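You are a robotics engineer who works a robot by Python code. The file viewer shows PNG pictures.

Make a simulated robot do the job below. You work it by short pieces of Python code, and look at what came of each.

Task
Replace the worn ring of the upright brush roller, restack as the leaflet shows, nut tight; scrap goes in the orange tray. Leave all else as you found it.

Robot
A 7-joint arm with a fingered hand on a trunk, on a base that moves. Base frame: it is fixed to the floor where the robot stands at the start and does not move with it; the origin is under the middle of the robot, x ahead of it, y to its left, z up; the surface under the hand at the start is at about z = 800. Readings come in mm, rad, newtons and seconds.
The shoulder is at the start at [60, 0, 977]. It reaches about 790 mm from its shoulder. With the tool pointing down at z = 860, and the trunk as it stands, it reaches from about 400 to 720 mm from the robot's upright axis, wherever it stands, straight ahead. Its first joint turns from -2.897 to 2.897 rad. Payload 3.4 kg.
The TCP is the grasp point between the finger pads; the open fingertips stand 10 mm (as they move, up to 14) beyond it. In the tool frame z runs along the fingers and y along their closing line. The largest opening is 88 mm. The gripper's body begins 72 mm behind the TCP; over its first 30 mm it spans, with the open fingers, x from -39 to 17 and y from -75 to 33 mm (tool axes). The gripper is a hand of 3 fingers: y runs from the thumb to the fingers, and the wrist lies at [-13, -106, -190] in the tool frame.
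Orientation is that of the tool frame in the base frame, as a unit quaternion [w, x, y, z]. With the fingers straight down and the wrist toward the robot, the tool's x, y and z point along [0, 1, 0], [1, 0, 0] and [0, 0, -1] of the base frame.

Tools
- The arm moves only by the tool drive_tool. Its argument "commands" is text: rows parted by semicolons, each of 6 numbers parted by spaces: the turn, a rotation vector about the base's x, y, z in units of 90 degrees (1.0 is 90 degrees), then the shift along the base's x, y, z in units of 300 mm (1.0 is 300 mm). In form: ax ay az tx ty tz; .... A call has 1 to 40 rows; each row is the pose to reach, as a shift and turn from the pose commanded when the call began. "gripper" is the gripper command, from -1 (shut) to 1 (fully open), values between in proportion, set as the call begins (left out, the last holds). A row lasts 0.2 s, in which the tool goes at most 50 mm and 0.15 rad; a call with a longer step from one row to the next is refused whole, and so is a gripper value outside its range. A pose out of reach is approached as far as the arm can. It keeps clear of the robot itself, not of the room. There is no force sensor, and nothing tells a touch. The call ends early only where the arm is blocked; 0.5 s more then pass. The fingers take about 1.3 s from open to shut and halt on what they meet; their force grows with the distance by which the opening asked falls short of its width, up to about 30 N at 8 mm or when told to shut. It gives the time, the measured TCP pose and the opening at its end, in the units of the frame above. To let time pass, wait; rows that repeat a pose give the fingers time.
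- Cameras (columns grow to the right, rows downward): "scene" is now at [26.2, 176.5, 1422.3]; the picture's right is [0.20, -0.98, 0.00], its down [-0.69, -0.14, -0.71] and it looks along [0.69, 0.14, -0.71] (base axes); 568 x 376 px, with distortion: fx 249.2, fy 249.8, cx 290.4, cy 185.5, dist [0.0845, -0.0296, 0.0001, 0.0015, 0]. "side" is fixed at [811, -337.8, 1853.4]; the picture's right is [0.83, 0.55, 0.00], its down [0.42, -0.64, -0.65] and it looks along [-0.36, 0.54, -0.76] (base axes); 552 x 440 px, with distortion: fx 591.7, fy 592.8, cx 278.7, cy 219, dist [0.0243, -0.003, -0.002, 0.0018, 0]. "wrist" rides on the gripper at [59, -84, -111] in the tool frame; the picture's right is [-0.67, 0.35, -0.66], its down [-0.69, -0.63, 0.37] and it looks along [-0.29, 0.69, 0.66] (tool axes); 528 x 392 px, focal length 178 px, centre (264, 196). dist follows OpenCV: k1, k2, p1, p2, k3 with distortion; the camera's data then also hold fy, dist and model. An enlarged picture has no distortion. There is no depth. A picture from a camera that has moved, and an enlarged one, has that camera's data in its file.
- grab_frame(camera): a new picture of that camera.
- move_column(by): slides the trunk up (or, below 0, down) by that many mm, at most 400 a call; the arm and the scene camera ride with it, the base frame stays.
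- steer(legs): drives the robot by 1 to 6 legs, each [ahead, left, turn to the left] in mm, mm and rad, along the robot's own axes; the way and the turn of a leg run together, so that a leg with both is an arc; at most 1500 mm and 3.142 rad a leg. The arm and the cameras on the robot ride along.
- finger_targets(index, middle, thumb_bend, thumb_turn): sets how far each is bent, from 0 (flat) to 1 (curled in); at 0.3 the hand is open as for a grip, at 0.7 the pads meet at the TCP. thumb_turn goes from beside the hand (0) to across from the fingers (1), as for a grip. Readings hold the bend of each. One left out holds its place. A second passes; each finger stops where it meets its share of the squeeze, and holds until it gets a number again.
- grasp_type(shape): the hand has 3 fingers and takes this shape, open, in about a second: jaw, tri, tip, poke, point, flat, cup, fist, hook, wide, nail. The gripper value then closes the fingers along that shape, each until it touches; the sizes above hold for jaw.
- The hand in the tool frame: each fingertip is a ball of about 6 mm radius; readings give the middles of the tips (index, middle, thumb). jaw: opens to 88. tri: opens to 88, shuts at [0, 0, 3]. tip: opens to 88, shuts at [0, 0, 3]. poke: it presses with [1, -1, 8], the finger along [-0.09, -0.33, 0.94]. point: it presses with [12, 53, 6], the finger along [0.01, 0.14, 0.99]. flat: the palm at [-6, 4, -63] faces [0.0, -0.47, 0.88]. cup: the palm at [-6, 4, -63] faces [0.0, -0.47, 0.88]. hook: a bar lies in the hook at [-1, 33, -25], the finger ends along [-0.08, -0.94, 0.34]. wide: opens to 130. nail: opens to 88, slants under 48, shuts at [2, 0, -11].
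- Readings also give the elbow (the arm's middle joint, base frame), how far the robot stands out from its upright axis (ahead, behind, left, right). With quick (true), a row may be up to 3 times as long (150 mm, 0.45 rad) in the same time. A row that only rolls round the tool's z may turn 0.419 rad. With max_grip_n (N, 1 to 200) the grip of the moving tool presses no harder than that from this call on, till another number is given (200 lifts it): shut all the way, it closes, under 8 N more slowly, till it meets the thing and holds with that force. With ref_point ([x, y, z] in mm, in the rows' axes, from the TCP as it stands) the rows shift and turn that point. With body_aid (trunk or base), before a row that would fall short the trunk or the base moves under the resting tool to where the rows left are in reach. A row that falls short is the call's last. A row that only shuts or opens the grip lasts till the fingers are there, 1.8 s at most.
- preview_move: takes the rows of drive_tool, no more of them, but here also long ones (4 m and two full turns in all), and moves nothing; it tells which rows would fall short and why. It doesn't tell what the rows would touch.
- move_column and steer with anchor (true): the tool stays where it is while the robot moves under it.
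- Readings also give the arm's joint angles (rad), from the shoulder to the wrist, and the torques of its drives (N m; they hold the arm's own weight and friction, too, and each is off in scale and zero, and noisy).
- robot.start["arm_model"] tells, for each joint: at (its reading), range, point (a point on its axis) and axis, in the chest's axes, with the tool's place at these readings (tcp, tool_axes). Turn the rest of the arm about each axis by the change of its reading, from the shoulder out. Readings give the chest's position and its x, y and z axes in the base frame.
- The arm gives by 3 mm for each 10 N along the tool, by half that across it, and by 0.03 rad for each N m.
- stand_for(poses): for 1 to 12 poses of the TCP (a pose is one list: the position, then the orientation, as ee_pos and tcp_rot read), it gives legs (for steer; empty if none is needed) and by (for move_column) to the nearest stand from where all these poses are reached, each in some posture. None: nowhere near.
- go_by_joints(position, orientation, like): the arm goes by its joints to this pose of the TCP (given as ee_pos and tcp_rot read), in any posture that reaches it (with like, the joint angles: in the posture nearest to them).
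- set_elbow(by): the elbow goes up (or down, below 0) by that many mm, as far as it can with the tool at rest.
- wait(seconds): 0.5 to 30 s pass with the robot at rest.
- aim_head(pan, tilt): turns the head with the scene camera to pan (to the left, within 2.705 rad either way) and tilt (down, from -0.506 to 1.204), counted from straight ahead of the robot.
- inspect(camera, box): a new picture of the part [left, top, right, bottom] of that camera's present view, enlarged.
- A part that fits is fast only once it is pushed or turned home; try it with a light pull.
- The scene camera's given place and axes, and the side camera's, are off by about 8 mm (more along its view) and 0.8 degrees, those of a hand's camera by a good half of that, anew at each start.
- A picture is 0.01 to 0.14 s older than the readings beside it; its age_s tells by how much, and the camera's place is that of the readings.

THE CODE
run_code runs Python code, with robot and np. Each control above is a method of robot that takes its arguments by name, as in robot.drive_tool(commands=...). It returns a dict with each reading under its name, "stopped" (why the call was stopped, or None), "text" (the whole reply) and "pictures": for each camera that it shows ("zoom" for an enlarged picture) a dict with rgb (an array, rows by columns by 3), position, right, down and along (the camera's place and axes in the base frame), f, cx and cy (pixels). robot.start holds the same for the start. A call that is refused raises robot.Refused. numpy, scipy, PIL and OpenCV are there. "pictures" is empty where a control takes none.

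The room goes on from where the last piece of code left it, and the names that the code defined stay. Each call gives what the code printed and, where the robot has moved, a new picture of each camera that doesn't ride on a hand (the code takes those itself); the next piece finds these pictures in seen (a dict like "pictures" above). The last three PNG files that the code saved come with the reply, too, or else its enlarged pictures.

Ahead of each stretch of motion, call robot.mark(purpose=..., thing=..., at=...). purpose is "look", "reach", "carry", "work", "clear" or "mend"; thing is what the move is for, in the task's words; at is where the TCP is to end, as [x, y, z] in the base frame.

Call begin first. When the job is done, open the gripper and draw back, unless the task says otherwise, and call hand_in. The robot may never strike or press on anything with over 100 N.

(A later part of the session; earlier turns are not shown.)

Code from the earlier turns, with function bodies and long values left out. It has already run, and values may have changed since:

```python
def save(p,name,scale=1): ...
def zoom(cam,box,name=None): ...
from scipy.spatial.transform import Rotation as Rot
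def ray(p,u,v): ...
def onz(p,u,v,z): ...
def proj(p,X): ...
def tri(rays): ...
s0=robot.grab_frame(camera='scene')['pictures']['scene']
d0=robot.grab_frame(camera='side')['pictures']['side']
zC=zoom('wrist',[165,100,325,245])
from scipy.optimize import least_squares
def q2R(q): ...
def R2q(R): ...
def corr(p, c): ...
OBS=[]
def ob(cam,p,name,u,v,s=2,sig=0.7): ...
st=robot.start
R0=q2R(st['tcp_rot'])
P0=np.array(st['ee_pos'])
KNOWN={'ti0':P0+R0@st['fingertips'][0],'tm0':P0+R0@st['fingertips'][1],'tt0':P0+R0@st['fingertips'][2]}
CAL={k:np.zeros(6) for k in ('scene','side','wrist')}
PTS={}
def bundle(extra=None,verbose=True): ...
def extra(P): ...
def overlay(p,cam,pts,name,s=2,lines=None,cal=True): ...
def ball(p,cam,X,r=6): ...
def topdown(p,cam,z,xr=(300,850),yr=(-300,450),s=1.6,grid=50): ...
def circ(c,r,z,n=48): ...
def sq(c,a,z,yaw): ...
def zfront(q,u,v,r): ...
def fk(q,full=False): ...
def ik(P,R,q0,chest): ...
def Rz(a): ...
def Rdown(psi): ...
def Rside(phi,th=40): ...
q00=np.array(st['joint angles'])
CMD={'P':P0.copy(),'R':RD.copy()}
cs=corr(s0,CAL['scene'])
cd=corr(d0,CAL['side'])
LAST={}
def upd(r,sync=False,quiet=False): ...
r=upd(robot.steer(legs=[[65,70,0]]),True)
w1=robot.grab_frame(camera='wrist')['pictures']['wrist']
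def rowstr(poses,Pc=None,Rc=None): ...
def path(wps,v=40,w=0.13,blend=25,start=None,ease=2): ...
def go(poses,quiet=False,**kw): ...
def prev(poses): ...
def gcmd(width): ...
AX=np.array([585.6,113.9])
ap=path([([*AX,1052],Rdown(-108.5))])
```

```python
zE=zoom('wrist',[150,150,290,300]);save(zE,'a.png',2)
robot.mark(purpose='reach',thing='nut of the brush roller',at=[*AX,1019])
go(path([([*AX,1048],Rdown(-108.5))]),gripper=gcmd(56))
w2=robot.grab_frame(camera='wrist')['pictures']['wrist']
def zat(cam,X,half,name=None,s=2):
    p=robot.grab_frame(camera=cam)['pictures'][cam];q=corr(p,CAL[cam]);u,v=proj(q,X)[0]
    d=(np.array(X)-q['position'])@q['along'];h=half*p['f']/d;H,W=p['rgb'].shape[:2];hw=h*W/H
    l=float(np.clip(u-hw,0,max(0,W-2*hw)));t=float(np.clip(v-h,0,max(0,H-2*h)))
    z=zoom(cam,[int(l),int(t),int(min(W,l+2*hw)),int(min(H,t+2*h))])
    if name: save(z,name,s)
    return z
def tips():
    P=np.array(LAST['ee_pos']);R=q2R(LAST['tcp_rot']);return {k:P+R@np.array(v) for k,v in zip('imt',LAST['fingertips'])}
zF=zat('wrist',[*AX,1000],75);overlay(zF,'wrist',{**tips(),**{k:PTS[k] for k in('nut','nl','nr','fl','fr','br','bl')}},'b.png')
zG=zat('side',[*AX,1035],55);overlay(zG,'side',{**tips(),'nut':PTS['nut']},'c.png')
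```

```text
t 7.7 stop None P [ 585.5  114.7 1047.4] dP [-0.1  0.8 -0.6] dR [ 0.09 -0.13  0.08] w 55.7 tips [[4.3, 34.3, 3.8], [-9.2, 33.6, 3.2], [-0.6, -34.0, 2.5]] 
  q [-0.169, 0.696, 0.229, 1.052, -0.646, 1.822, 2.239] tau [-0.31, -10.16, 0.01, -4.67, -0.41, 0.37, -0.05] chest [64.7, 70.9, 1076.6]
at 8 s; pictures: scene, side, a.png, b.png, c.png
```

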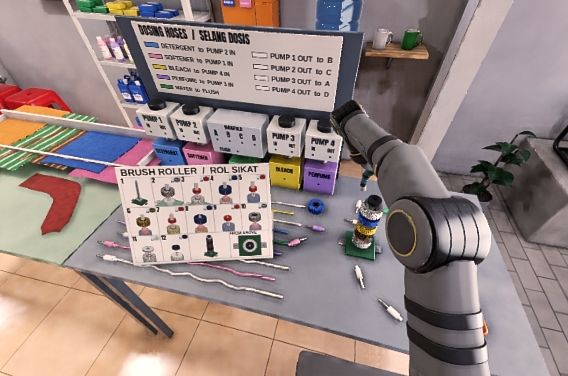

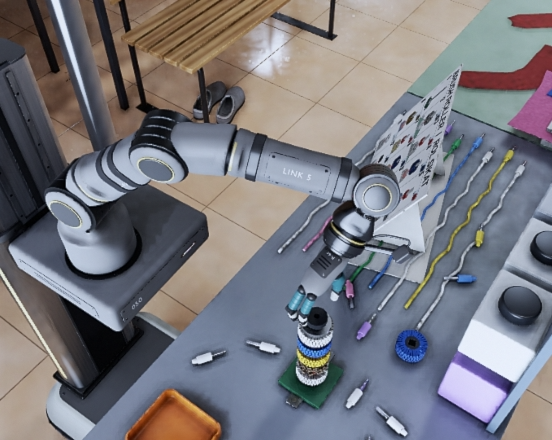

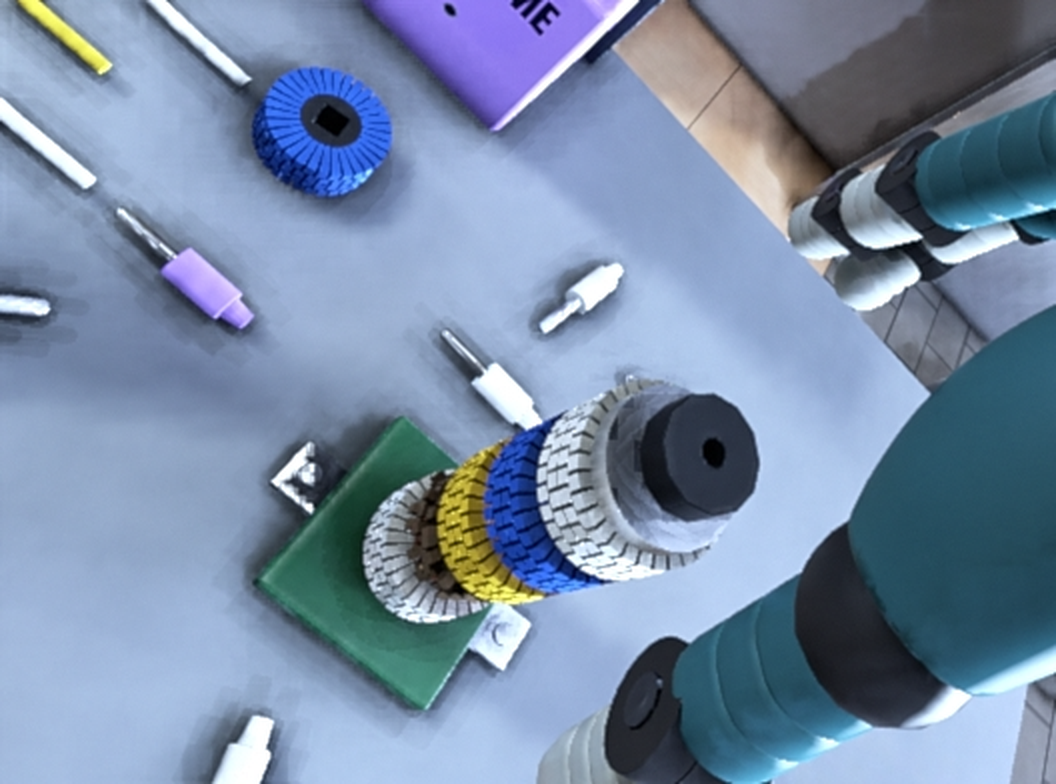

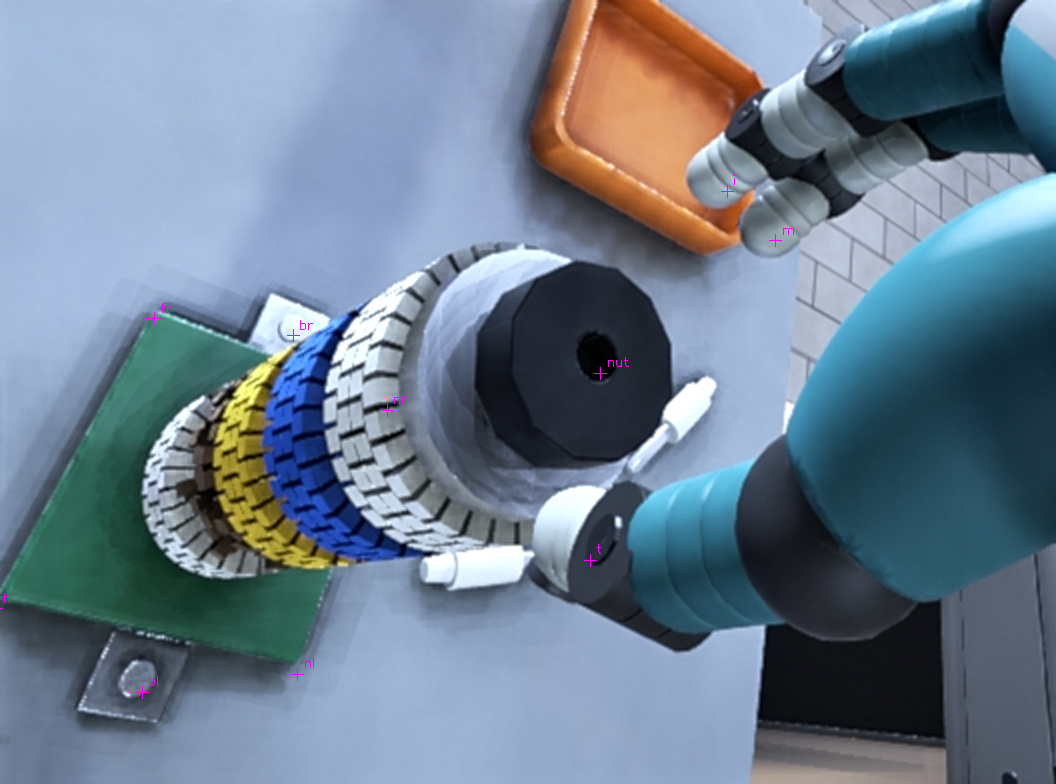

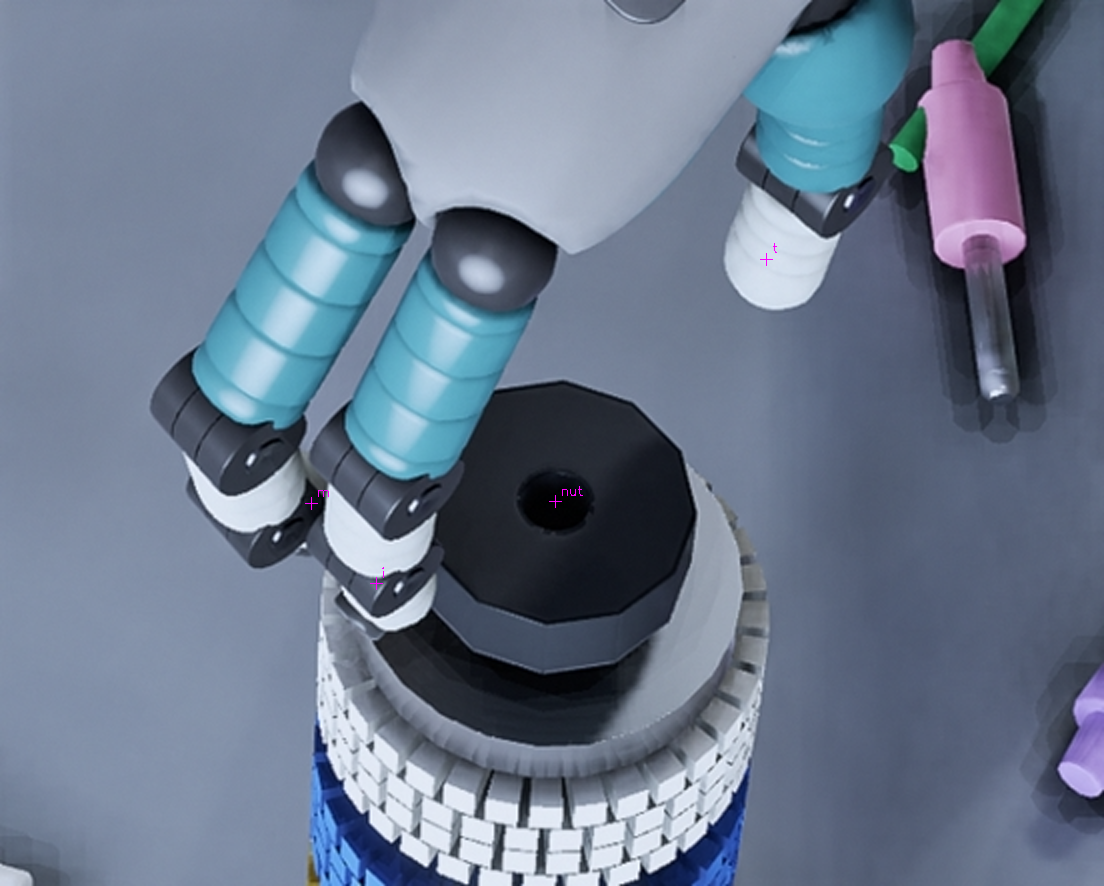

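```python
def camintool(p,P,R): return (R.T@(p['position']-P)).round(2),(R.T@np.array(p['along'])).round(4)
print(camintool(zC,P0,R0),camintool(zF,np.array(LAST['ee_pos']),q2R(LAST['tcp_rot'])))
for n,uv in dict(nut=(713,452),nl=(256,582),nr=(424,708),fl=(402,418),br=(499,636),sp=(331,119),pt=(121,211),pe=(243,320),wt=(445,331)).items(): ob('wrist',zE,n,*uv,sig=1)
for n,uv in dict(nut=(597,355),fr=(163,309),nl=(297,661),bl=(138,679),br=(293,326)).items(): ob('wrist',zF,n,*uv,sig=1)
T=tips();KNOWN.update({k+'2':v for k,v in T.items()})
ob('wrist',zF,'i2',718,178,sig=2);ob('wrist',zF,'m2',772,225,sig=2);ob('wrist',zF,'t2',578,535,sig=4)
ob('side',zG,'t2',776,260,sig=3);ob('side',zG,'nut',556,500,sig=1)
zH=zat('scene',[*AX,930],150,'a.png')
bundle(extra)
overlay(zH,'scene',{**tips(),**{k:PTS[k] for k in('nut','nl','nr','fl','fr','br','bl','sp','pt','pe')}},'a.png')
overlay(zF,'wrist',{**tips(),**{k:PTS[k] for k in('nut','nl','nr','fl','fr','br','bl')}},'b.png')
```

```text
(array([  58.1,  -84.4, -111. ]), array([-0.2842,  0.6944,  0.661 ])) (array([  60.2 ,  -83.05, -109.21]), array([-0.2866,  0.6952,  0.6592]))
res [('wr', 'nl', 1.9), ('wr', 'nr', 2.4), ('wr', 'ti0', 2.2), ('wr', 'tm0', 2.1), ('wr', 'tt0', 3.3), ('wr', 'nl', 1.6), ('wr', 'fl', 1.6), ('wr', 'br', 2.1), ('wr', 'pt', 1.8), ('wr', 'wt', 1.8), ('wr', 'fr', 1.9), ('wr', 'i2', 1.9), ('wr', 'm2', 2.2), ('wr', 't2', 2.4), ('si', 't2', 2.2)]
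scene [-3.4 -3.   1.9] [0.56 0.43 0.86]
side [-4.9 -1.4  0.8] [-0.03  0.3   0.46]
wrist [-0.7 -5.   5.6] [-0.44 -0.41  0.28]
bl [587.8 169.4 804. ]
br [582.5  54.7 804.8]
fl [632.2 154.2 805.8]
fr [627.6  64.6 806. ]
nl [542.4 158.6 805.8]
nr [539.4  69.9 805.8]
nut [ 585.7  112.  1023.2]
pe [622.4 232.4 805.2]
pt [626.7 299.3 805.5]
sp [717.4 271.4 821.9]
wt [678.8 163.9 805.7]
at 8 s; pictures: a.png, b.png
```

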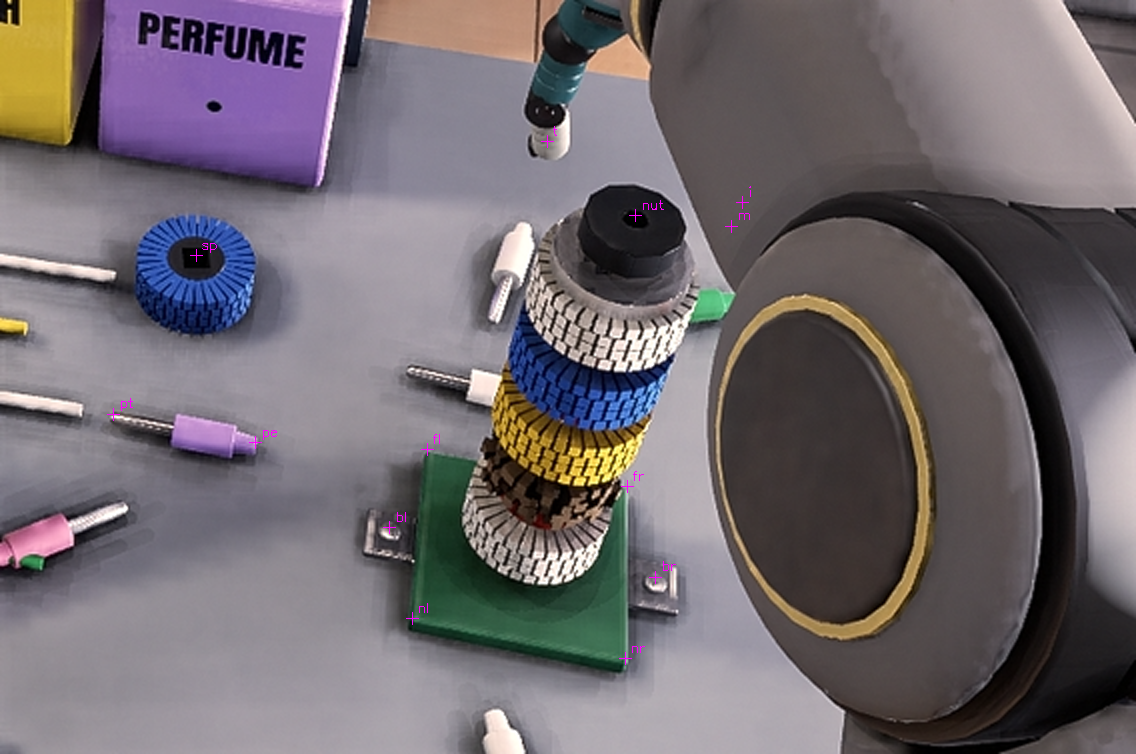

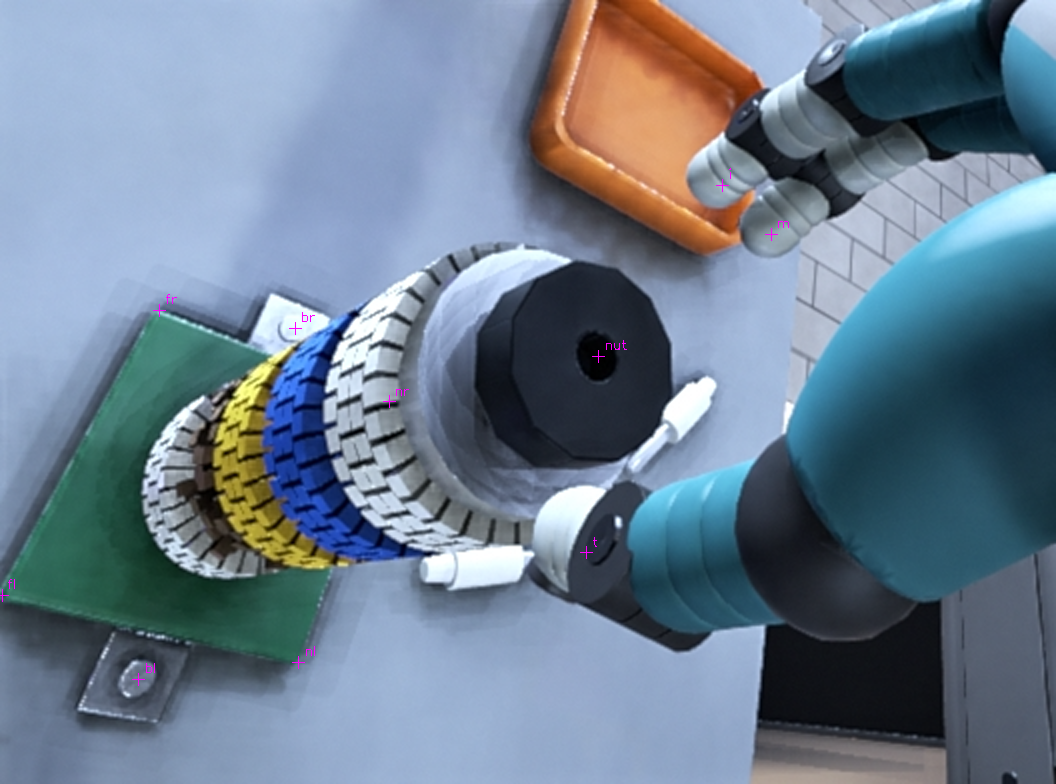

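```python
def orth(p):
    M=np.stack([p['right'],p['down'],p['along']],1);U,_,Vt=np.linalg.svd(M);return U@Vt
STN={}
def station(name,P,R,wp):
    STN[name]=dict(P=np.array(P,float),R=R,cP=np.array(wp['position'],float),cR=orth(wp),x=np.zeros(6))
station('s0',P0,R0,zC);station('s1',[522.4,159.9,1126.0],q2R([0.001,0.708,0.706,0.0]),zE);station('s2',LAST['ee_pos'],q2R(LAST['tcp_rot']),zF)
for k,s in STN.items(): print(k,(s['R'].T@(s['cP']-s['P'])).round(1),np.degrees(Rot.from_matrix(s['R'].T@s['cR']@(STN['s0']['R'].T@STN['s0']['cR']).T).as_rotvec()).round(2))
print(s0['position'],zH['position'],zH['along'],d0['position'],zG['position'],zG['along'])
MT=np.array([59,-84,-111.]);MR=Rot.from_matrix([s['R'].T@s['cR'] for s in STN.values()]).mean().as_matrix()
O2=[];TOOLPTS={}
def stn_of(p):
    return min(STN,key=lambda k:np.linalg.norm(STN[k]['cP']-p['position']))
for k,v in zip(('ti0','tm0','tt0'),st['fingertips']): TOOLPTS[k]=('s0',np.array(v))
for k,v in zip(('i2','m2','t2'),LAST['fingertips']): TOOLPTS[k]=('s2',np.array(v))
def ob2(cam,p,name,u,v,s=2,sig=0.7): O2.append((cam,{k:x for k,x in p.items() if k!='rgb'},name,u/s,v/s,sig))
O2+=OBS
for n,uv in dict(nut=(636,218),nl=(411,622),nr=(624,663),fl=(426,454),br=(656,581),bl=(391,531),sp=(197,258),pt=(113,419),pe=(254,445),wt=(408,371)).items(): ob2('scene2',zH,n,*uv)
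ob2('scene2',zH,'t2',550,139,sig=1.5)
CAL['scene2']=CAL['scene'].copy()
def toolpose(k,x=None):
    s=STN[k];x=s['x'] if x is None else x
    return s['P']+x[:3],Rot.from_rotvec(x[3:]).as_matrix()@s['R']
def wcam(p,P,R,c=None):
    c=CAL['wrist'] if c is None else c
    q=dict(p);q['position']=P+R@(MT+MR@c[:3]);q['right'],q['down'],q['along']=(R@MR@Rot.from_rotvec(c[3:]).as_matrix()).T;return q
def bundle2(extra=None,verbose=True):
    names=sorted({o[2] for o in O2}-set(TOOLPTS));sts=list(STN);cams=['scene','scene2','side','wrist']
    for n in names:
        if n not in PTS: PTS[n]=tri([ray(o[1],o[3],o[4]) for o in O2 if o[2]==n])[0]
    so=[stn_of(o[1]) if o[0]=='wrist' else None for o in O2]
    sg={'scene':[5,5,8,.008,.008,.008],'side':[5,5,8,.008,.008,.008],'wrist':[3,3,4,.005,.005,.005]}
    a=24;b=a+6*len(sts)
    def un(x):
        C={c:x[6*i:6*i+6] for i,c in enumerate(cams)};S={k:x[a+6*i:a+6*i+6] for i,k in enumerate(sts)}
        TP={k:toolpose(k,S[k]) for k in sts}
        P={n:x[b+3*i:b+3*i+3] for i,n in enumerate(names)}
        for n,(k,v) in TOOLPTS.items(): P[n]=TP[k][0]+TP[k][1]@v
        return C,S,TP,P
    def res(x):
        C,S,TP,P=un(x);r=[];cache={}
        for (cam,p,n,u,v,s),k in zip(O2,so):
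            key=(cam,k,p['f'],p['cx'],p['cy'])
            if key not in cache: cache[key]=wcam(p,*TP[k],C[cam]) if cam=='wrist' else corr(p,C[cam])
            r+=list((proj(cache[key],P[n])[0]-[u,v])/s)
        for c in sg: r+=list(C[c]/sg[c])
        r+=list((C['scene']-C['scene2'])/[1,1,1,.002,.002,.002])
        for k in sts:
            s=STN[k];r+=list(S[k]/[.7,.7,.7,.002,.002,.002])
            r+=list((TP[k][0]+TP[k][1]@MT-s['cP'])/0.8)+list(Rot.from_matrix(TP[k][1]@MR@s['cR'].T).as_rotvec()/.002)
        if extra: r+=list(extra(P))
        return np.array(r)
    x0=np.concatenate([CAL[c] for c in cams]+[STN[k]['x'] for k in sts]+[PTS[n] for n in names])
    s=least_squares(res,x0,x_scale='jac',loss='soft_l1',f_scale=2,max_nfev=25)
    C,S,TP,P=un(s.x);CAL.update(C);PTS.update({n:P[n] for n in names})
    for k in sts: STN[k]['x']=S[k]
    if verbose:
        r=res(s.x)
        print('res',[(o[0][:2],o[2],round(float(np.hypot(*r[2*i:2*i+2])),1)) for i,o in enumerate(O2) if np.hypot(*r[2*i:2*i+2])>1.5])
        for c in cams: print(c,C[c][:3].round(1),np.degrees(C[c][3:]).round(2))
        for k in sts: print(k,TP[k][0].round(1),S[k][:3].round(1),np.degrees(S[k][3:]).round(2))
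        print({n:P[n].round(1).tolist() for n in names})
bundle2(extra)
```

```text
s0 [  58.1  -84.4 -111. ] [0. 0. 0.]
s1 [  58.7  -84.5 -109.7] [-0.03 -0.01  0.02]
s2 [  60.2  -83.1 -109.2] [-0.08 -0.16  0.04]
[  26.2  176.5 1422.3] [  92.7  246.5 1522.3] [ 0.693   0.1383 -0.7076] [ 811.  -337.8 1853.4] [ 811.  -337.8 1853.4] [-0.3568  0.5396 -0.7626]
res [('wr', 'nl', 1.7), ('wr', 'nr', 2.0), ('wr', 'tt0', 2.4), ('wr', 'br', 2.5), ('wr', 'fr', 1.9), ('wr', 'm2', 1.6), ('sc', 't2', 1.5)]
scene [ 0.3 -0.4  3.1] [0.71 0.13 0.52]
scene2 [ 0.2 -0.2  3.4] [0.77 0.12 0.51]
side [-2.4 -0.4  2.9] [0.01 0.11 0.15]
wrist [-1.2 -3.9  6. ] [-0.13 -0.5  -0.  ]
s0 [ 455.8   90.6 1024.6] [ 0.1 -0.9  0.2] [ 0.02 -0.03 -0.01]
s1 [ 521.7  160.2 1124.9] [-0.7  0.3 -1.1] [0.06 0.06 0.03]
s2 [ 586.   114.3 1046.9] [ 0.5 -0.4 -0.5] [ 0.01  0.09 -0.02]
{'bl': [587.4, 169.8, 804.9], 'br': [582.9, 55.5, 805.6], 'fl': [631.8, 155.2, 806.5], 'fr': [627.8, 65.7, 806.7], 'nl': [542.2, 158.9, 806.5], 'nr': [539.8, 70.5, 806.5], 'nut': [585.6, 112.7, 1023.1], 'pe': [621.6, 233.1, 805.9], 'pt': [625.3, 299.7, 806.0], 'sp': [716.0, 272.5, 822.7], 'wt': [678.3, 165.1, 806.4]}
at 8 s; pictures: none, as the robot has not moved
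```

```python
AX=np.array([585.4,112.5]);NOFF=np.array([-1.0,0,0])
def nutpose(psi,z,c=None):
    R=Rdown(psi);c=AX if c is None else c
    return (np.array([c[0],c[1],z])-R@NOFF,R)
go(path([nutpose(-108.5,1020)],v=20))
go([nutpose(-108.5,1020)],gripper=-1,max_grip_n=30)
def wnow(p): return wcam(p,np.array(LAST['ee_pos']),q2R(LAST['tcp_rot']))
zN0=zat('wrist',[*AX,1015],45,'a.png');zN0s=zat('side',[*AX,1015],45,'b.png')
```

```text
t 8.8 stop None P [ 586.2  112.  1017.7] dP [-0.1 -0.2 -2.3] dR [0.   0.   0.08] w 55.7 tips [[4.3, 34.3, 3.8], [-9.2, 33.6, 3.2], [-0.6, -34.0, 2.5]] 
  q [-0.164, 0.712, 0.222, 1.121, -0.639, 1.747, 2.278] tau [-0.2, -10.45, -0.05, -4.31, -0.34, 0.24, -0.03] chest [64.8, 70.9, 1076.6]
t 11.1 stop None P [ 588.2  112.  1019. ] dP [ 1.9 -0.2 -1. ] dR [ 0.11 -0.02  0.31] w 23.2 tips [[5.5, 19.1, 3.0], [-10.4, 19.2, 2.9], [0.2, -20.0, 1.8]] 
  q [-0.164, 0.714, 0.222, 1.119, -0.641, 1.745, 2.274] tau [-0.53, -10.33, 0.26, -4.09, 0.0, 1.06, -0.07] chest [65.8, 71.0, 1076.9]
at 11 s; pictures: scene, side, a.png, b.png
```

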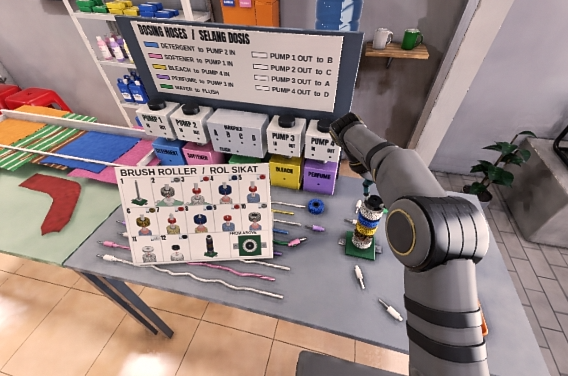

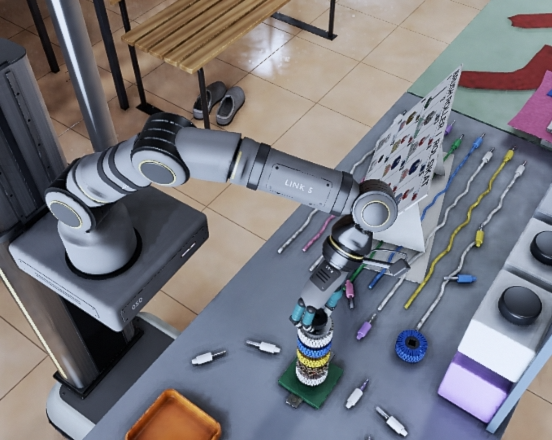

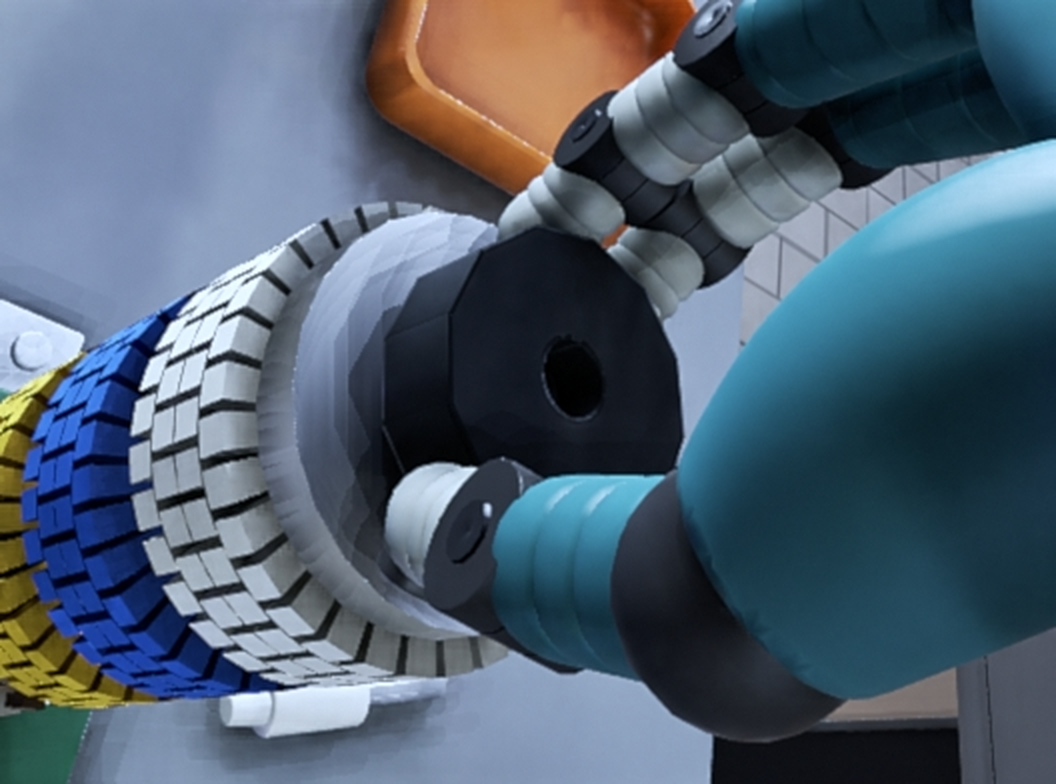

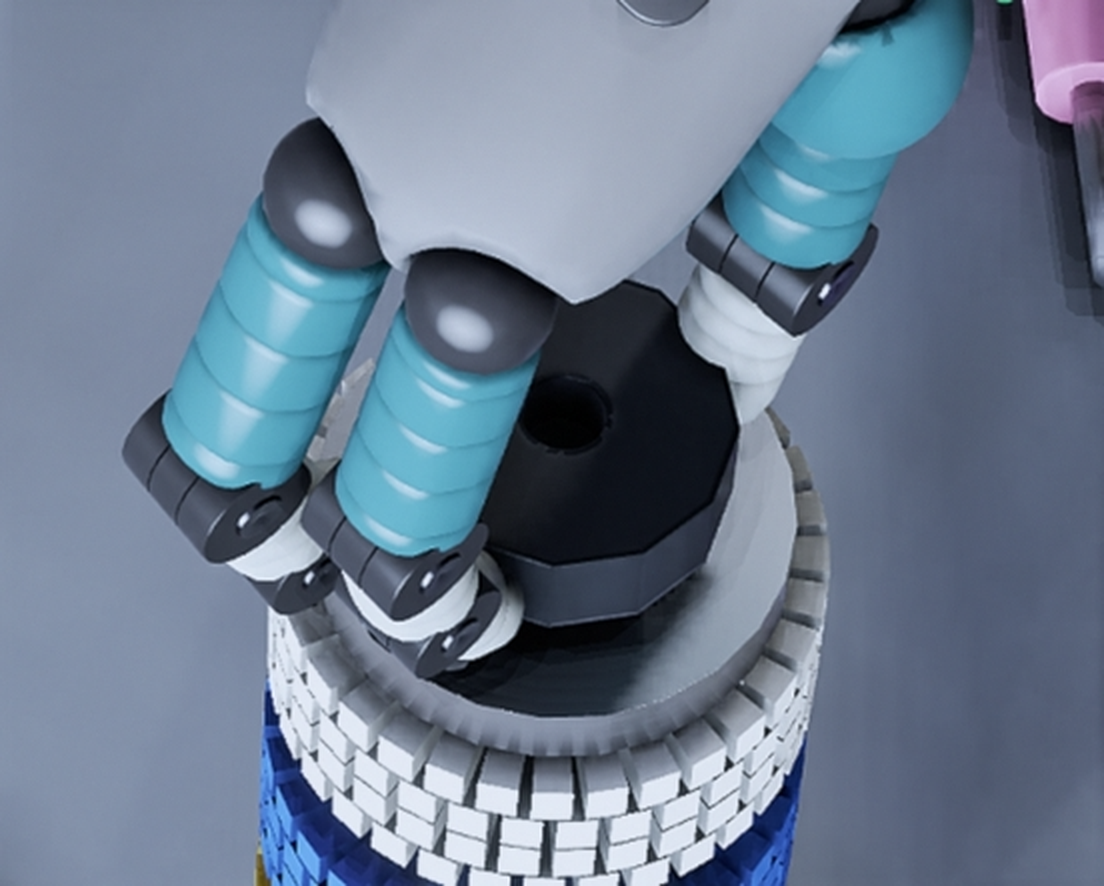

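```python
def tcam(p): return wcam(p,np.zeros(3),np.eye(3))
def nut_in_tool(p,verts,s=2,r=18.0):
    q=tcam(p)
    def res(x):
        R=Rot.from_rotvec([x[3],x[4],0]).as_matrix();n=R[:,2];out=[]
        for u,v in verts:
            o,d=ray(q,u/s,v/s);X=o+d*((x[:3]-o)@n)/(d@n);out.append(np.linalg.norm(X-x[:3])-r)
        return out+[x[3]*100,x[4]*100]
    s_=least_squares(res,[0,0,-4,0,0]);x=s_.x
    ang=[np.degrees(np.arctan2(*(onz(q,u/s,v/s,x[2])-x[:3])[1::-1])) for u,v in verts]
    return x[:3].round(1),np.round(s_.fun,2),np.round(ang,1)
print(nut_in_tool(zN0,[(479,252),(450,314),(454,395),(536,228),(597,243),(649,295),(676,365),(683,437)]))
print(onz(tcam(zN0),573/2,377/2,-4))
def tvert(p,uvs,z,s=2):
    q=corr(p,CAL['side']);X=np.array([onz(q,u/s,v/s,z) for u,v in uvs]);return X.round(1)
print(tvert(zN0s,[(567,414)],1023.1))
```

```text
(array([-4.6,  2.3, -2.6]), array([ 0.28,  0.2 , -0.29, -0.27, -0.05,  0.16, -0.23,  0.18,  0.03,
       -0.02]), array([ 11.7, -16.6, -44.5,  43.5,  75.7, 107.6, 137.1, 165.4]))
[-3.6501046   1.08514578 -4.        ]
[[ 585.9  112.7 1023.1]]
at 11 s; pictures: none, as the robot has not moved
```

```python
NOFF=np.array([-2.5,0,0])
def turnrows(a0,a1,z0,z1,step=9.0,ease=2):
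    T=abs(a1-a0)/step;n=int(np.ceil(T+ease));t=np.linspace(0,T+ease,n+1)[1:]
    def s(t):
        if t<ease: return t*t/(2*ease)/T
        if t>T: return 1-(T+ease-t)**2/(2*ease)/T
        return (t-ease/2)/T
    return [nutpose(a0+(a1-a0)*s(x),z0+(z1-z0)*s(x)) for x in t]
robot.mark(purpose='work',thing='nut of the brush roller',at=[*AX,1021])
go(turnrows(-108.5,-63.5,1020,1020.3,step=8))
zN1=zat('wrist',[*AX,1015],45,'a.png');zN1s=zat('side',[*AX,1015],45,'b.png')
```

```text
t 13.2 stop None P [ 589.6  114.5 1018.4] dP [ 2.   0.9 -1.9] dR [-0.17 -0.28  0.32] w 22.6 tips [[1.5, 18.0, 3.2], [-9.9, 19.5, 3.9], [-2.7, -19.4, 2.3]] 
  q [-0.04, 0.398, 0.347, 1.618, -0.846, 1.21, 1.801] tau [0.32, -8.57, -0.5, -3.72, -0.25, 1.72, -0.32] chest [67.2, 71.0, 1076.5]
at 13 s; pictures: scene, side, a.png, b.png
```

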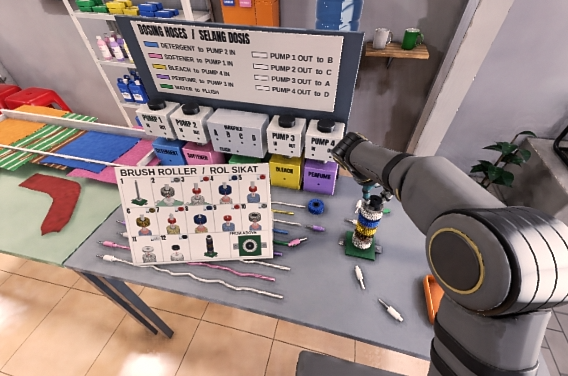

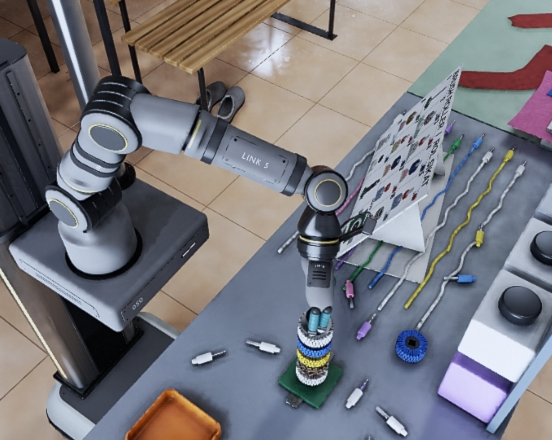

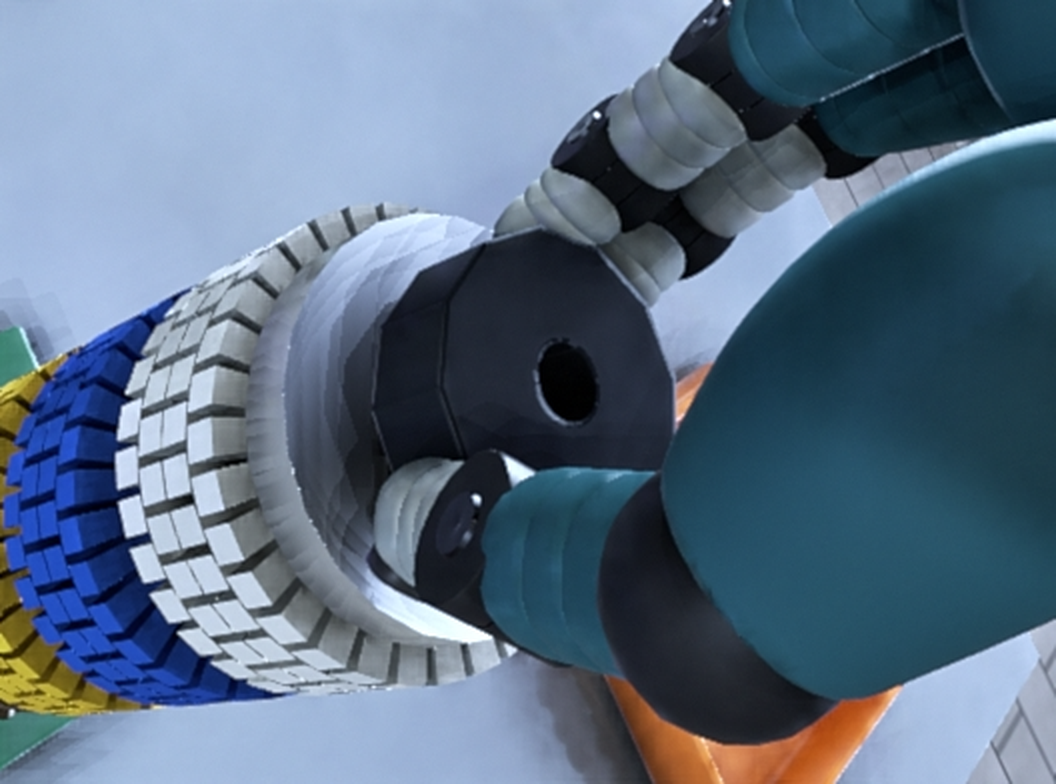

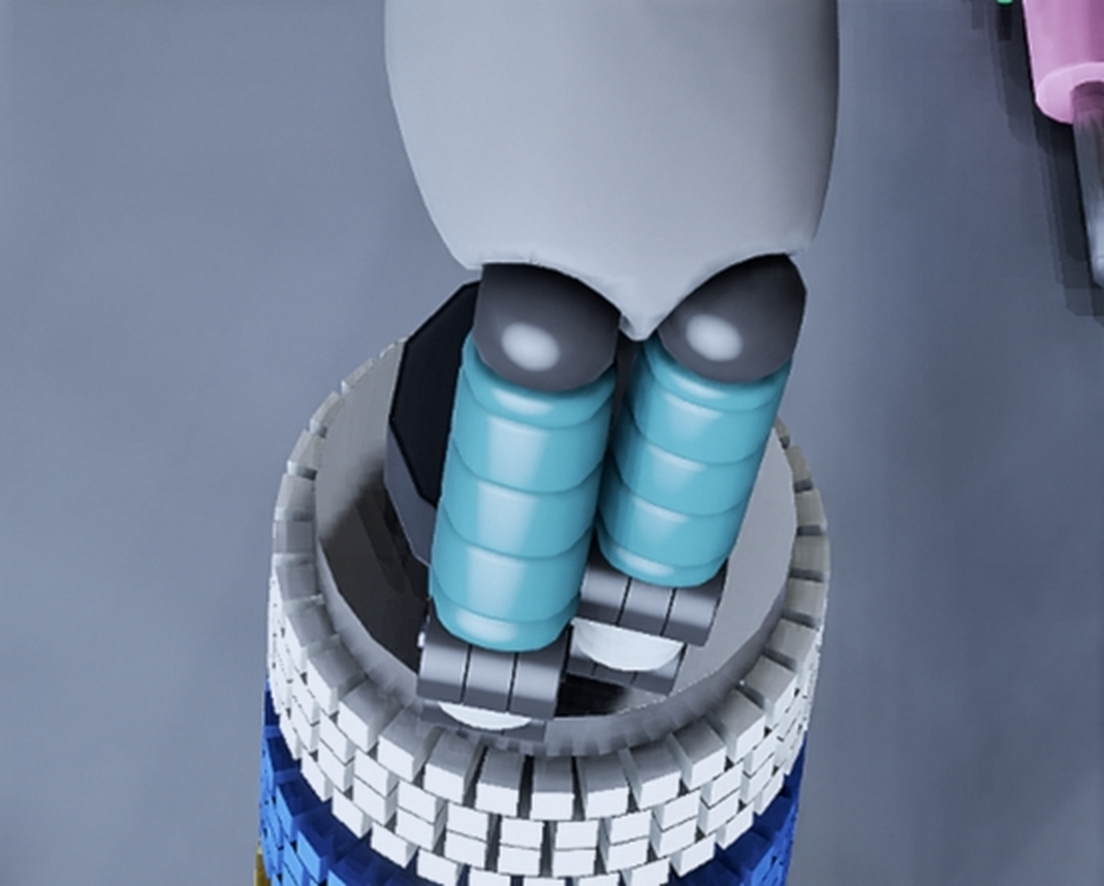

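```python
print(LAST['text'])
def jac(q):
    P,R=fk(q);J=np.zeros((6,7))
    for i in range(7):
        d=np.array(q,float);d[i]+=1e-5;P2,R2=fk(d);J[:3,i]=(P2-P)/1e-5/1000;J[3:,i]=Rot.from_matrix(R2@R.T).as_rotvec()/1e-5
    return J
qa=[-0.164, 0.712, 0.222, 1.121, -0.639, 1.747, 2.278]
dt=np.array([-0.53, -10.33, 0.26, -4.09, 0.0, 1.06, -0.07])-[-0.2, -10.45, -0.05, -4.31, -0.34, 0.24, -0.03]
J=jac(qa);print('wrench by arm',np.linalg.lstsq(J.T,dt,rcond=None)[0].round(2),'force only',np.linalg.lstsq(J[:3].T,dt,rcond=None)[0].round(2))
for q,ch in((qa,[64.8,70.9,1076.6]),([-0.164, 0.714, 0.222, 1.119, -0.641, 1.745, 2.274],[65.8, 71.0, 1076.9]),(LAST['joint angles'],LAST['chest position'])):
    print((fk(q)[0]).round(1),(fk(q)[0]+ch).round(1))
print(nut_in_tool(zN1,[(476,245),(446,305),(441,386),(466,457),(541,226),(599,245),(648,303),(674,385)]),onz(tcam(zN1),568/2,381/2,-4))
r=robot.grab_frame(camera='scene');print(r['pictures']['scene']['position'],r.get('chest position'),r.get('robot x, y, heading'))
```

```text
t: 13.2
ee_pos: [589.6, 114.5, 1018.4]
tcp_rot: [0.002, 0.973, 0.232, 0.002]
grip_width: 22.6
shape: jaw
bend: [0.59, 0.58, 0.6, 1.0]
fingertips: [[1.5, 18.0, 3.2], [-9.9, 19.5, 3.9], [-2.7, -19.4, 2.3]]
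joint angles: [-0.04, 0.398, 0.347, 1.618, -0.846, 1.21, 1.801]
joint torques: [0.32, -8.57, -0.5, -3.72, -0.25, 1.72, -0.32]
elbow: [254.4, 86.1, 1301.5]
joints allow a turn about the tool's z of: [1.222, -1.047]
trunk travel left (down, up): [-550.0, 40.0]
robot x, y, heading: [65.2, 66.7, -0.0]
stands out: [557.0, 279.0, 279.0, 279.0]
chest position: [67.2, 71.0, 1076.5]
chest axes: [[1.0, -0.0016, -0.0011], [0.0016, 1.0, -0.0011], [0.0011, 0.0011, 1.0]]
head pan, tilt: [0.199, 0.785]
wrench by arm [ 0.46  1.86  1.47 -0.21  0.81 -0.48] force only [-2.93  0.47  0.49]
[521.2  41.6 -57.7] [ 586.   112.5 1018.9]
[522.   41.5 -58.1] [ 587.8  112.5 1018.8]
[523.9  44.3 -57.4] [ 591.1  115.3 1019.1]
(array([-7.1,  2. , -3.1]), array([ 0.23, -0.07,  0.16, -0.13, -0.42,  0.15,  0.16, -0.1 , -0.02,
       -0.02]), array([ 15.1, -12.8, -40.9, -65. ,  50.4,  81. , 112.4, 145.4])) [-6.92603868  1.03707387 -4.        ]
[  94.4  247.  1522.2] None None
at 13 s; pictures: none, as the robot has not moved
```

```python
NOFF=np.array([-4.0,0,0])
go(turnrows(-63.5,131.5,1020.5,1022,step=8))
zN2=zat('wrist',[*AX,1015],45,'a.png');zN2s=zat('side',[*AX,1015],45,'b.png');zN2c=zat('scene',[*AX,1015],45,'c.png')
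```

```text
t 19.0 stop None P [ 581.4  109.  1019.9] dP [-1.  -0.8 -2.1] dR [ 0.04 -0.11 -0.17] w 21.0 tips [[3.9, 17.0, 2.9], [-9.9, 19.5, 3.9], [0.3, -19.0, 2.2]] 
  q [0.431, 1.052, 0.977, 0.806, -0.223, 1.864, -2.0] tau [-0.58, -12.39, 3.09, -4.56, 0.44, -0.62, -0.18] chest [64.5, 70.3, 1076.4]
at 19 s; pictures: scene, side, a.png, b.png, c.png
```

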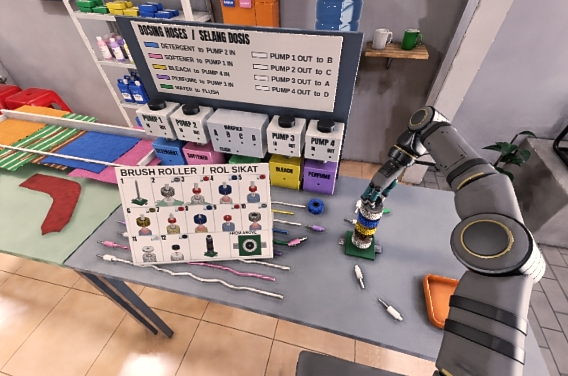

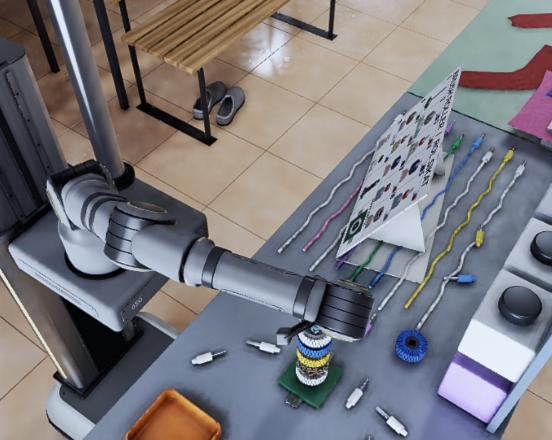

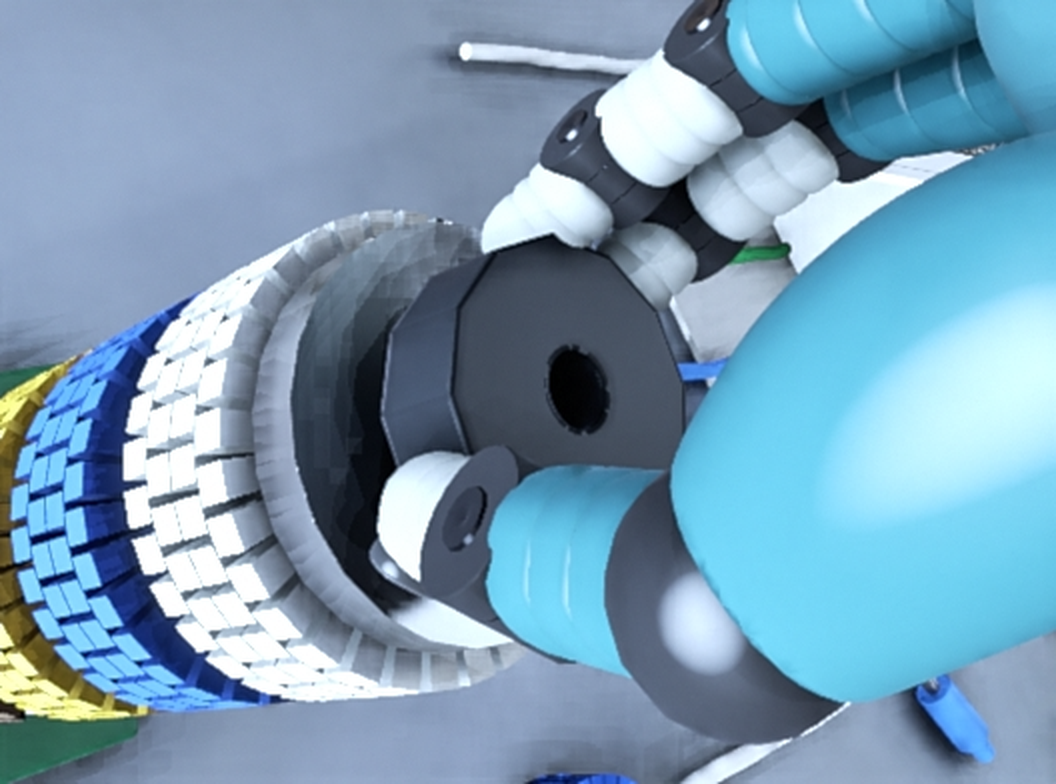

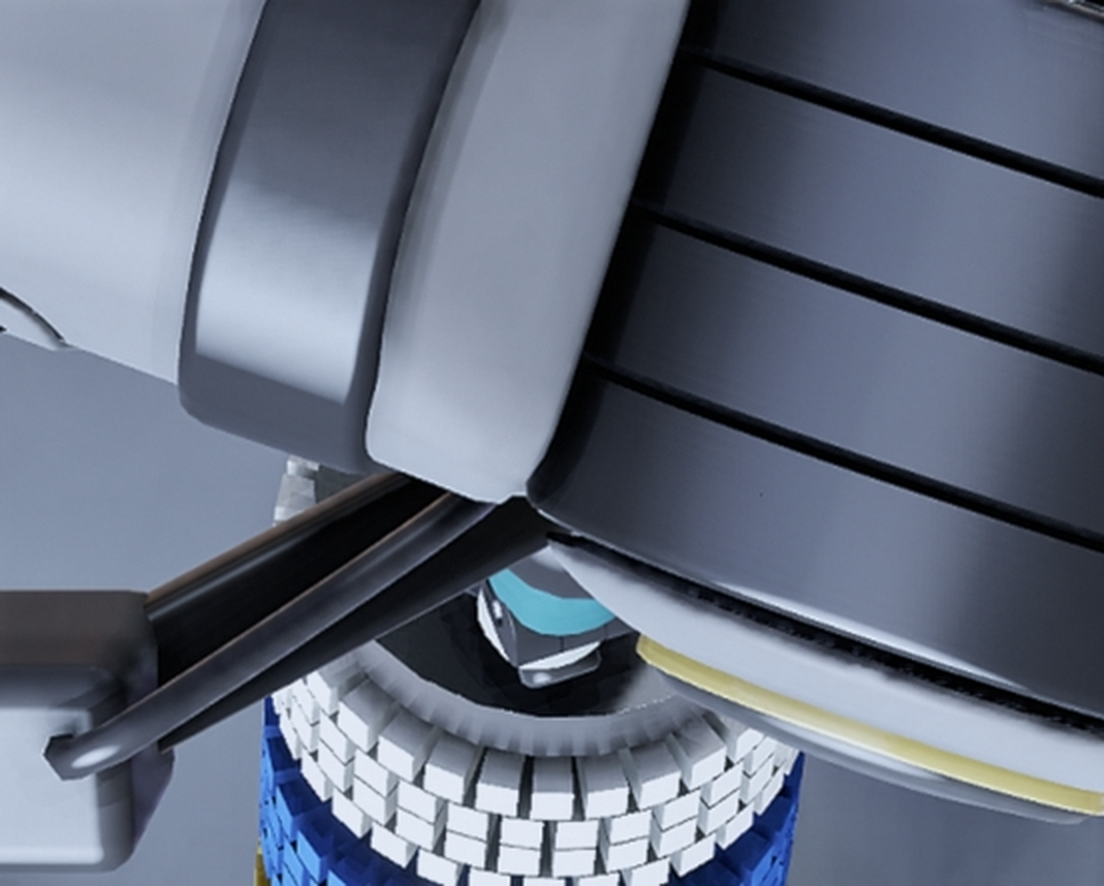

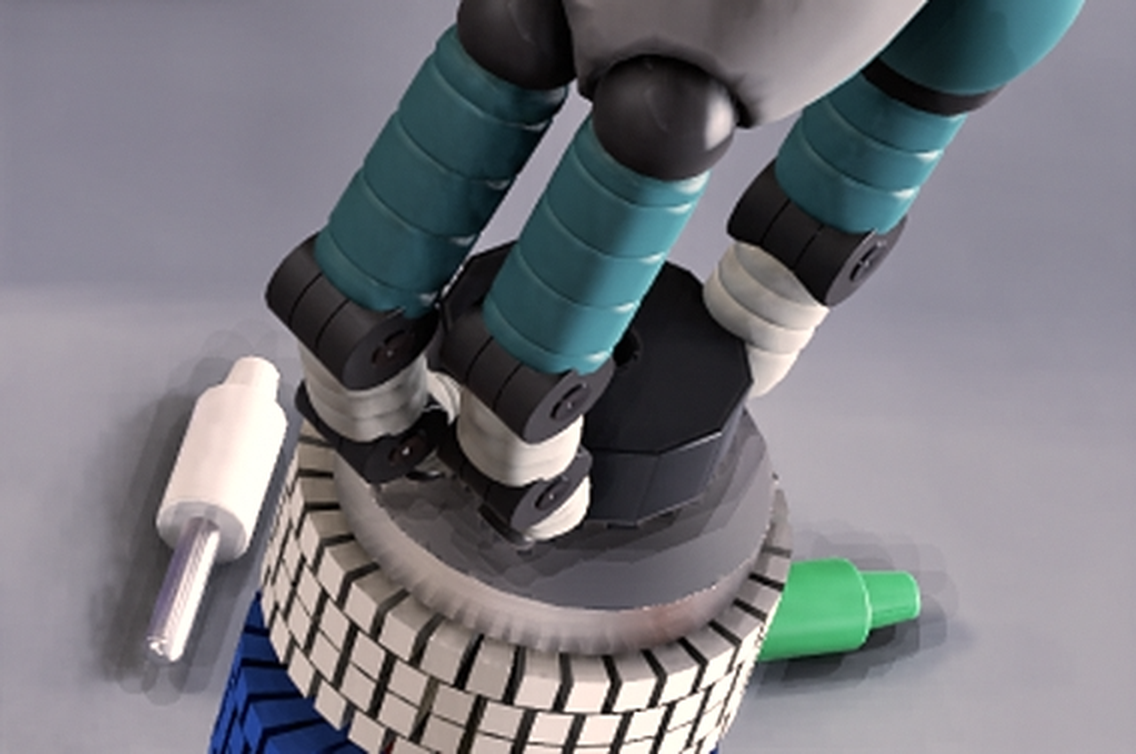

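```python
def zrad(q,uvs,r,s=2,c=None):
    c=PTS['nut'][:2] if c is None else c;out=[]
    for u,v in uvs:
        o,d=ray(q,u/s,v/s);a=d[:2]@d[:2];b=2*d[:2]@(o[:2]-c);cc=(o[:2]-c)@(o[:2]-c)-r*r
        D=b*b-4*a*cc
        t=(-b-np.sqrt(max(D,0)))/(2*a);X=o+t*d;out.append((round(float(X[2]),1),round(float(np.degrees(np.arctan2(*(X[:2]-c)[::-1]))))))
    return out
q=corr(zN2c,CAL['scene2'])
print('top',zrad(q,[(722,431),(657,452)],18),'bot',zrad(q,[(712,492),(637,524)],18),'washer',zrad(q,[(590,608),(580,652)],25))
q=corr(zH,CAL['scene2'])
print('before top',zrad(q,[(636,253)],18),'bot',zrad(q,[(632,277)],18),'washer',zrad(q,[(620,305),(617,320)],25))
q=corr(zN0s,CAL['side'])
print('side before top',zrad(q,[(553,564),(641,552)],18),'bot',zrad(q,[(550,626),(637,614)],18),'washer',zrad(q,[(560,716),(558,756)],25))
for z_,vs in((zN0,None),(zN2,None)):
    pass
print(nut_in_tool(zN2,[(493,252),(459,309),(452,391),(553,237),(612,256),(657,309),(682,379)]),onz(tcam(zN2),578/2,389/2,-4))
```

```text
top [(1023.5, -131), (1024.1, -161)] bot [(1009.1, -116), (1011.3, -158)] washer [(1004.8, -175), (996.8, -173)]
before top [(1024.4, 177)] bot [(1011.9, -178)] washer [(1004.0, 175), (995.8, 177)]
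side before top [(1023.6, -63), (1023.7, -34)] bot [(1011.3, -62), (1011.1, -33)] washer [(1005.5, -58), (997.3, -58)]
(array([-7.2,  2.3, -2.3]), array([ 0.13, -0.05,  0.06, -0.41,  0.28,  0.19, -0.21, -0.03,  0.  ]), array([ 18.5, -10. , -38.9,  50.7,  81.6, 110.2, 138.8])) [-6.21886     0.87069477 -4.        ]
at 19 s; pictures: none, as the robot has not moved
```

```python
def backswing(a0,a1,z0,z1,noff_new,wopen=50):
    global NOFF
    c0=NOFF.copy()
    go([nutpose(a0,z0)],gripper=gcmd(wopen),quiet=True)
    n=int(np.ceil(abs(a1-a0)/20))+1
    rows=[]
    ts=np.concatenate([[0.5],np.arange(1.5,n-1),[n-1]])/(n-1)
    for t in ts:
        NOFF=c0+(np.array(noff_new)-c0)*min(1,t*3)
        rows.append(nutpose(a0+(a1-a0)*t,z0+(z1-z0)*t))
    NOFF=np.array(noff_new,float)
    return rows
n=13;ts=np.concatenate([[0.5],np.arange(1.5,n-1),[n-1]])/(n-1);print(ts)
rows=backswing(131.5,-108.5,1022,1021.5,[0,0,0])
try:
    go(rows)
except robot.Refused as e:
    print('refused',e)
zN3s=zoom('side',[293,302,337,337]);save(zN3s,'a.png',2)
print(zN0s['f'],zN0s['cx'],zN0s['cy'],zN3s['f'],zN3s['cx'],zN3s['cy'])
```

```text
[0.04166667 0.125      0.20833333 0.29166667 0.375      0.45833333
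 0.54166667 0.625      0.70833333 0.79166667 0.875      0.95833333
 1.        ]
t 23.6 stop None P [ 584.6  112.8 1021.1] dP [-0.8  0.3 -0.4] dR [-0.23  0.04  0.2 ] w 49.7 tips [[5.5, 31.7, 4.0], [-9.5, 30.9, 3.7], [0.1, -31.5, 3.1]] 
  q [-0.251, 0.698, 0.077, 1.122, -0.564, 1.726, 2.238] tau [-0.7, -10.23, -0.52, -4.8, -0.33, 0.32, 0.0] chest [64.9, 70.8, 1076.2]
4669.2 -18.0 -558.3 7425.9 -179.3 -1038.0
at 24 s; pictures: scene, side, a.png
```

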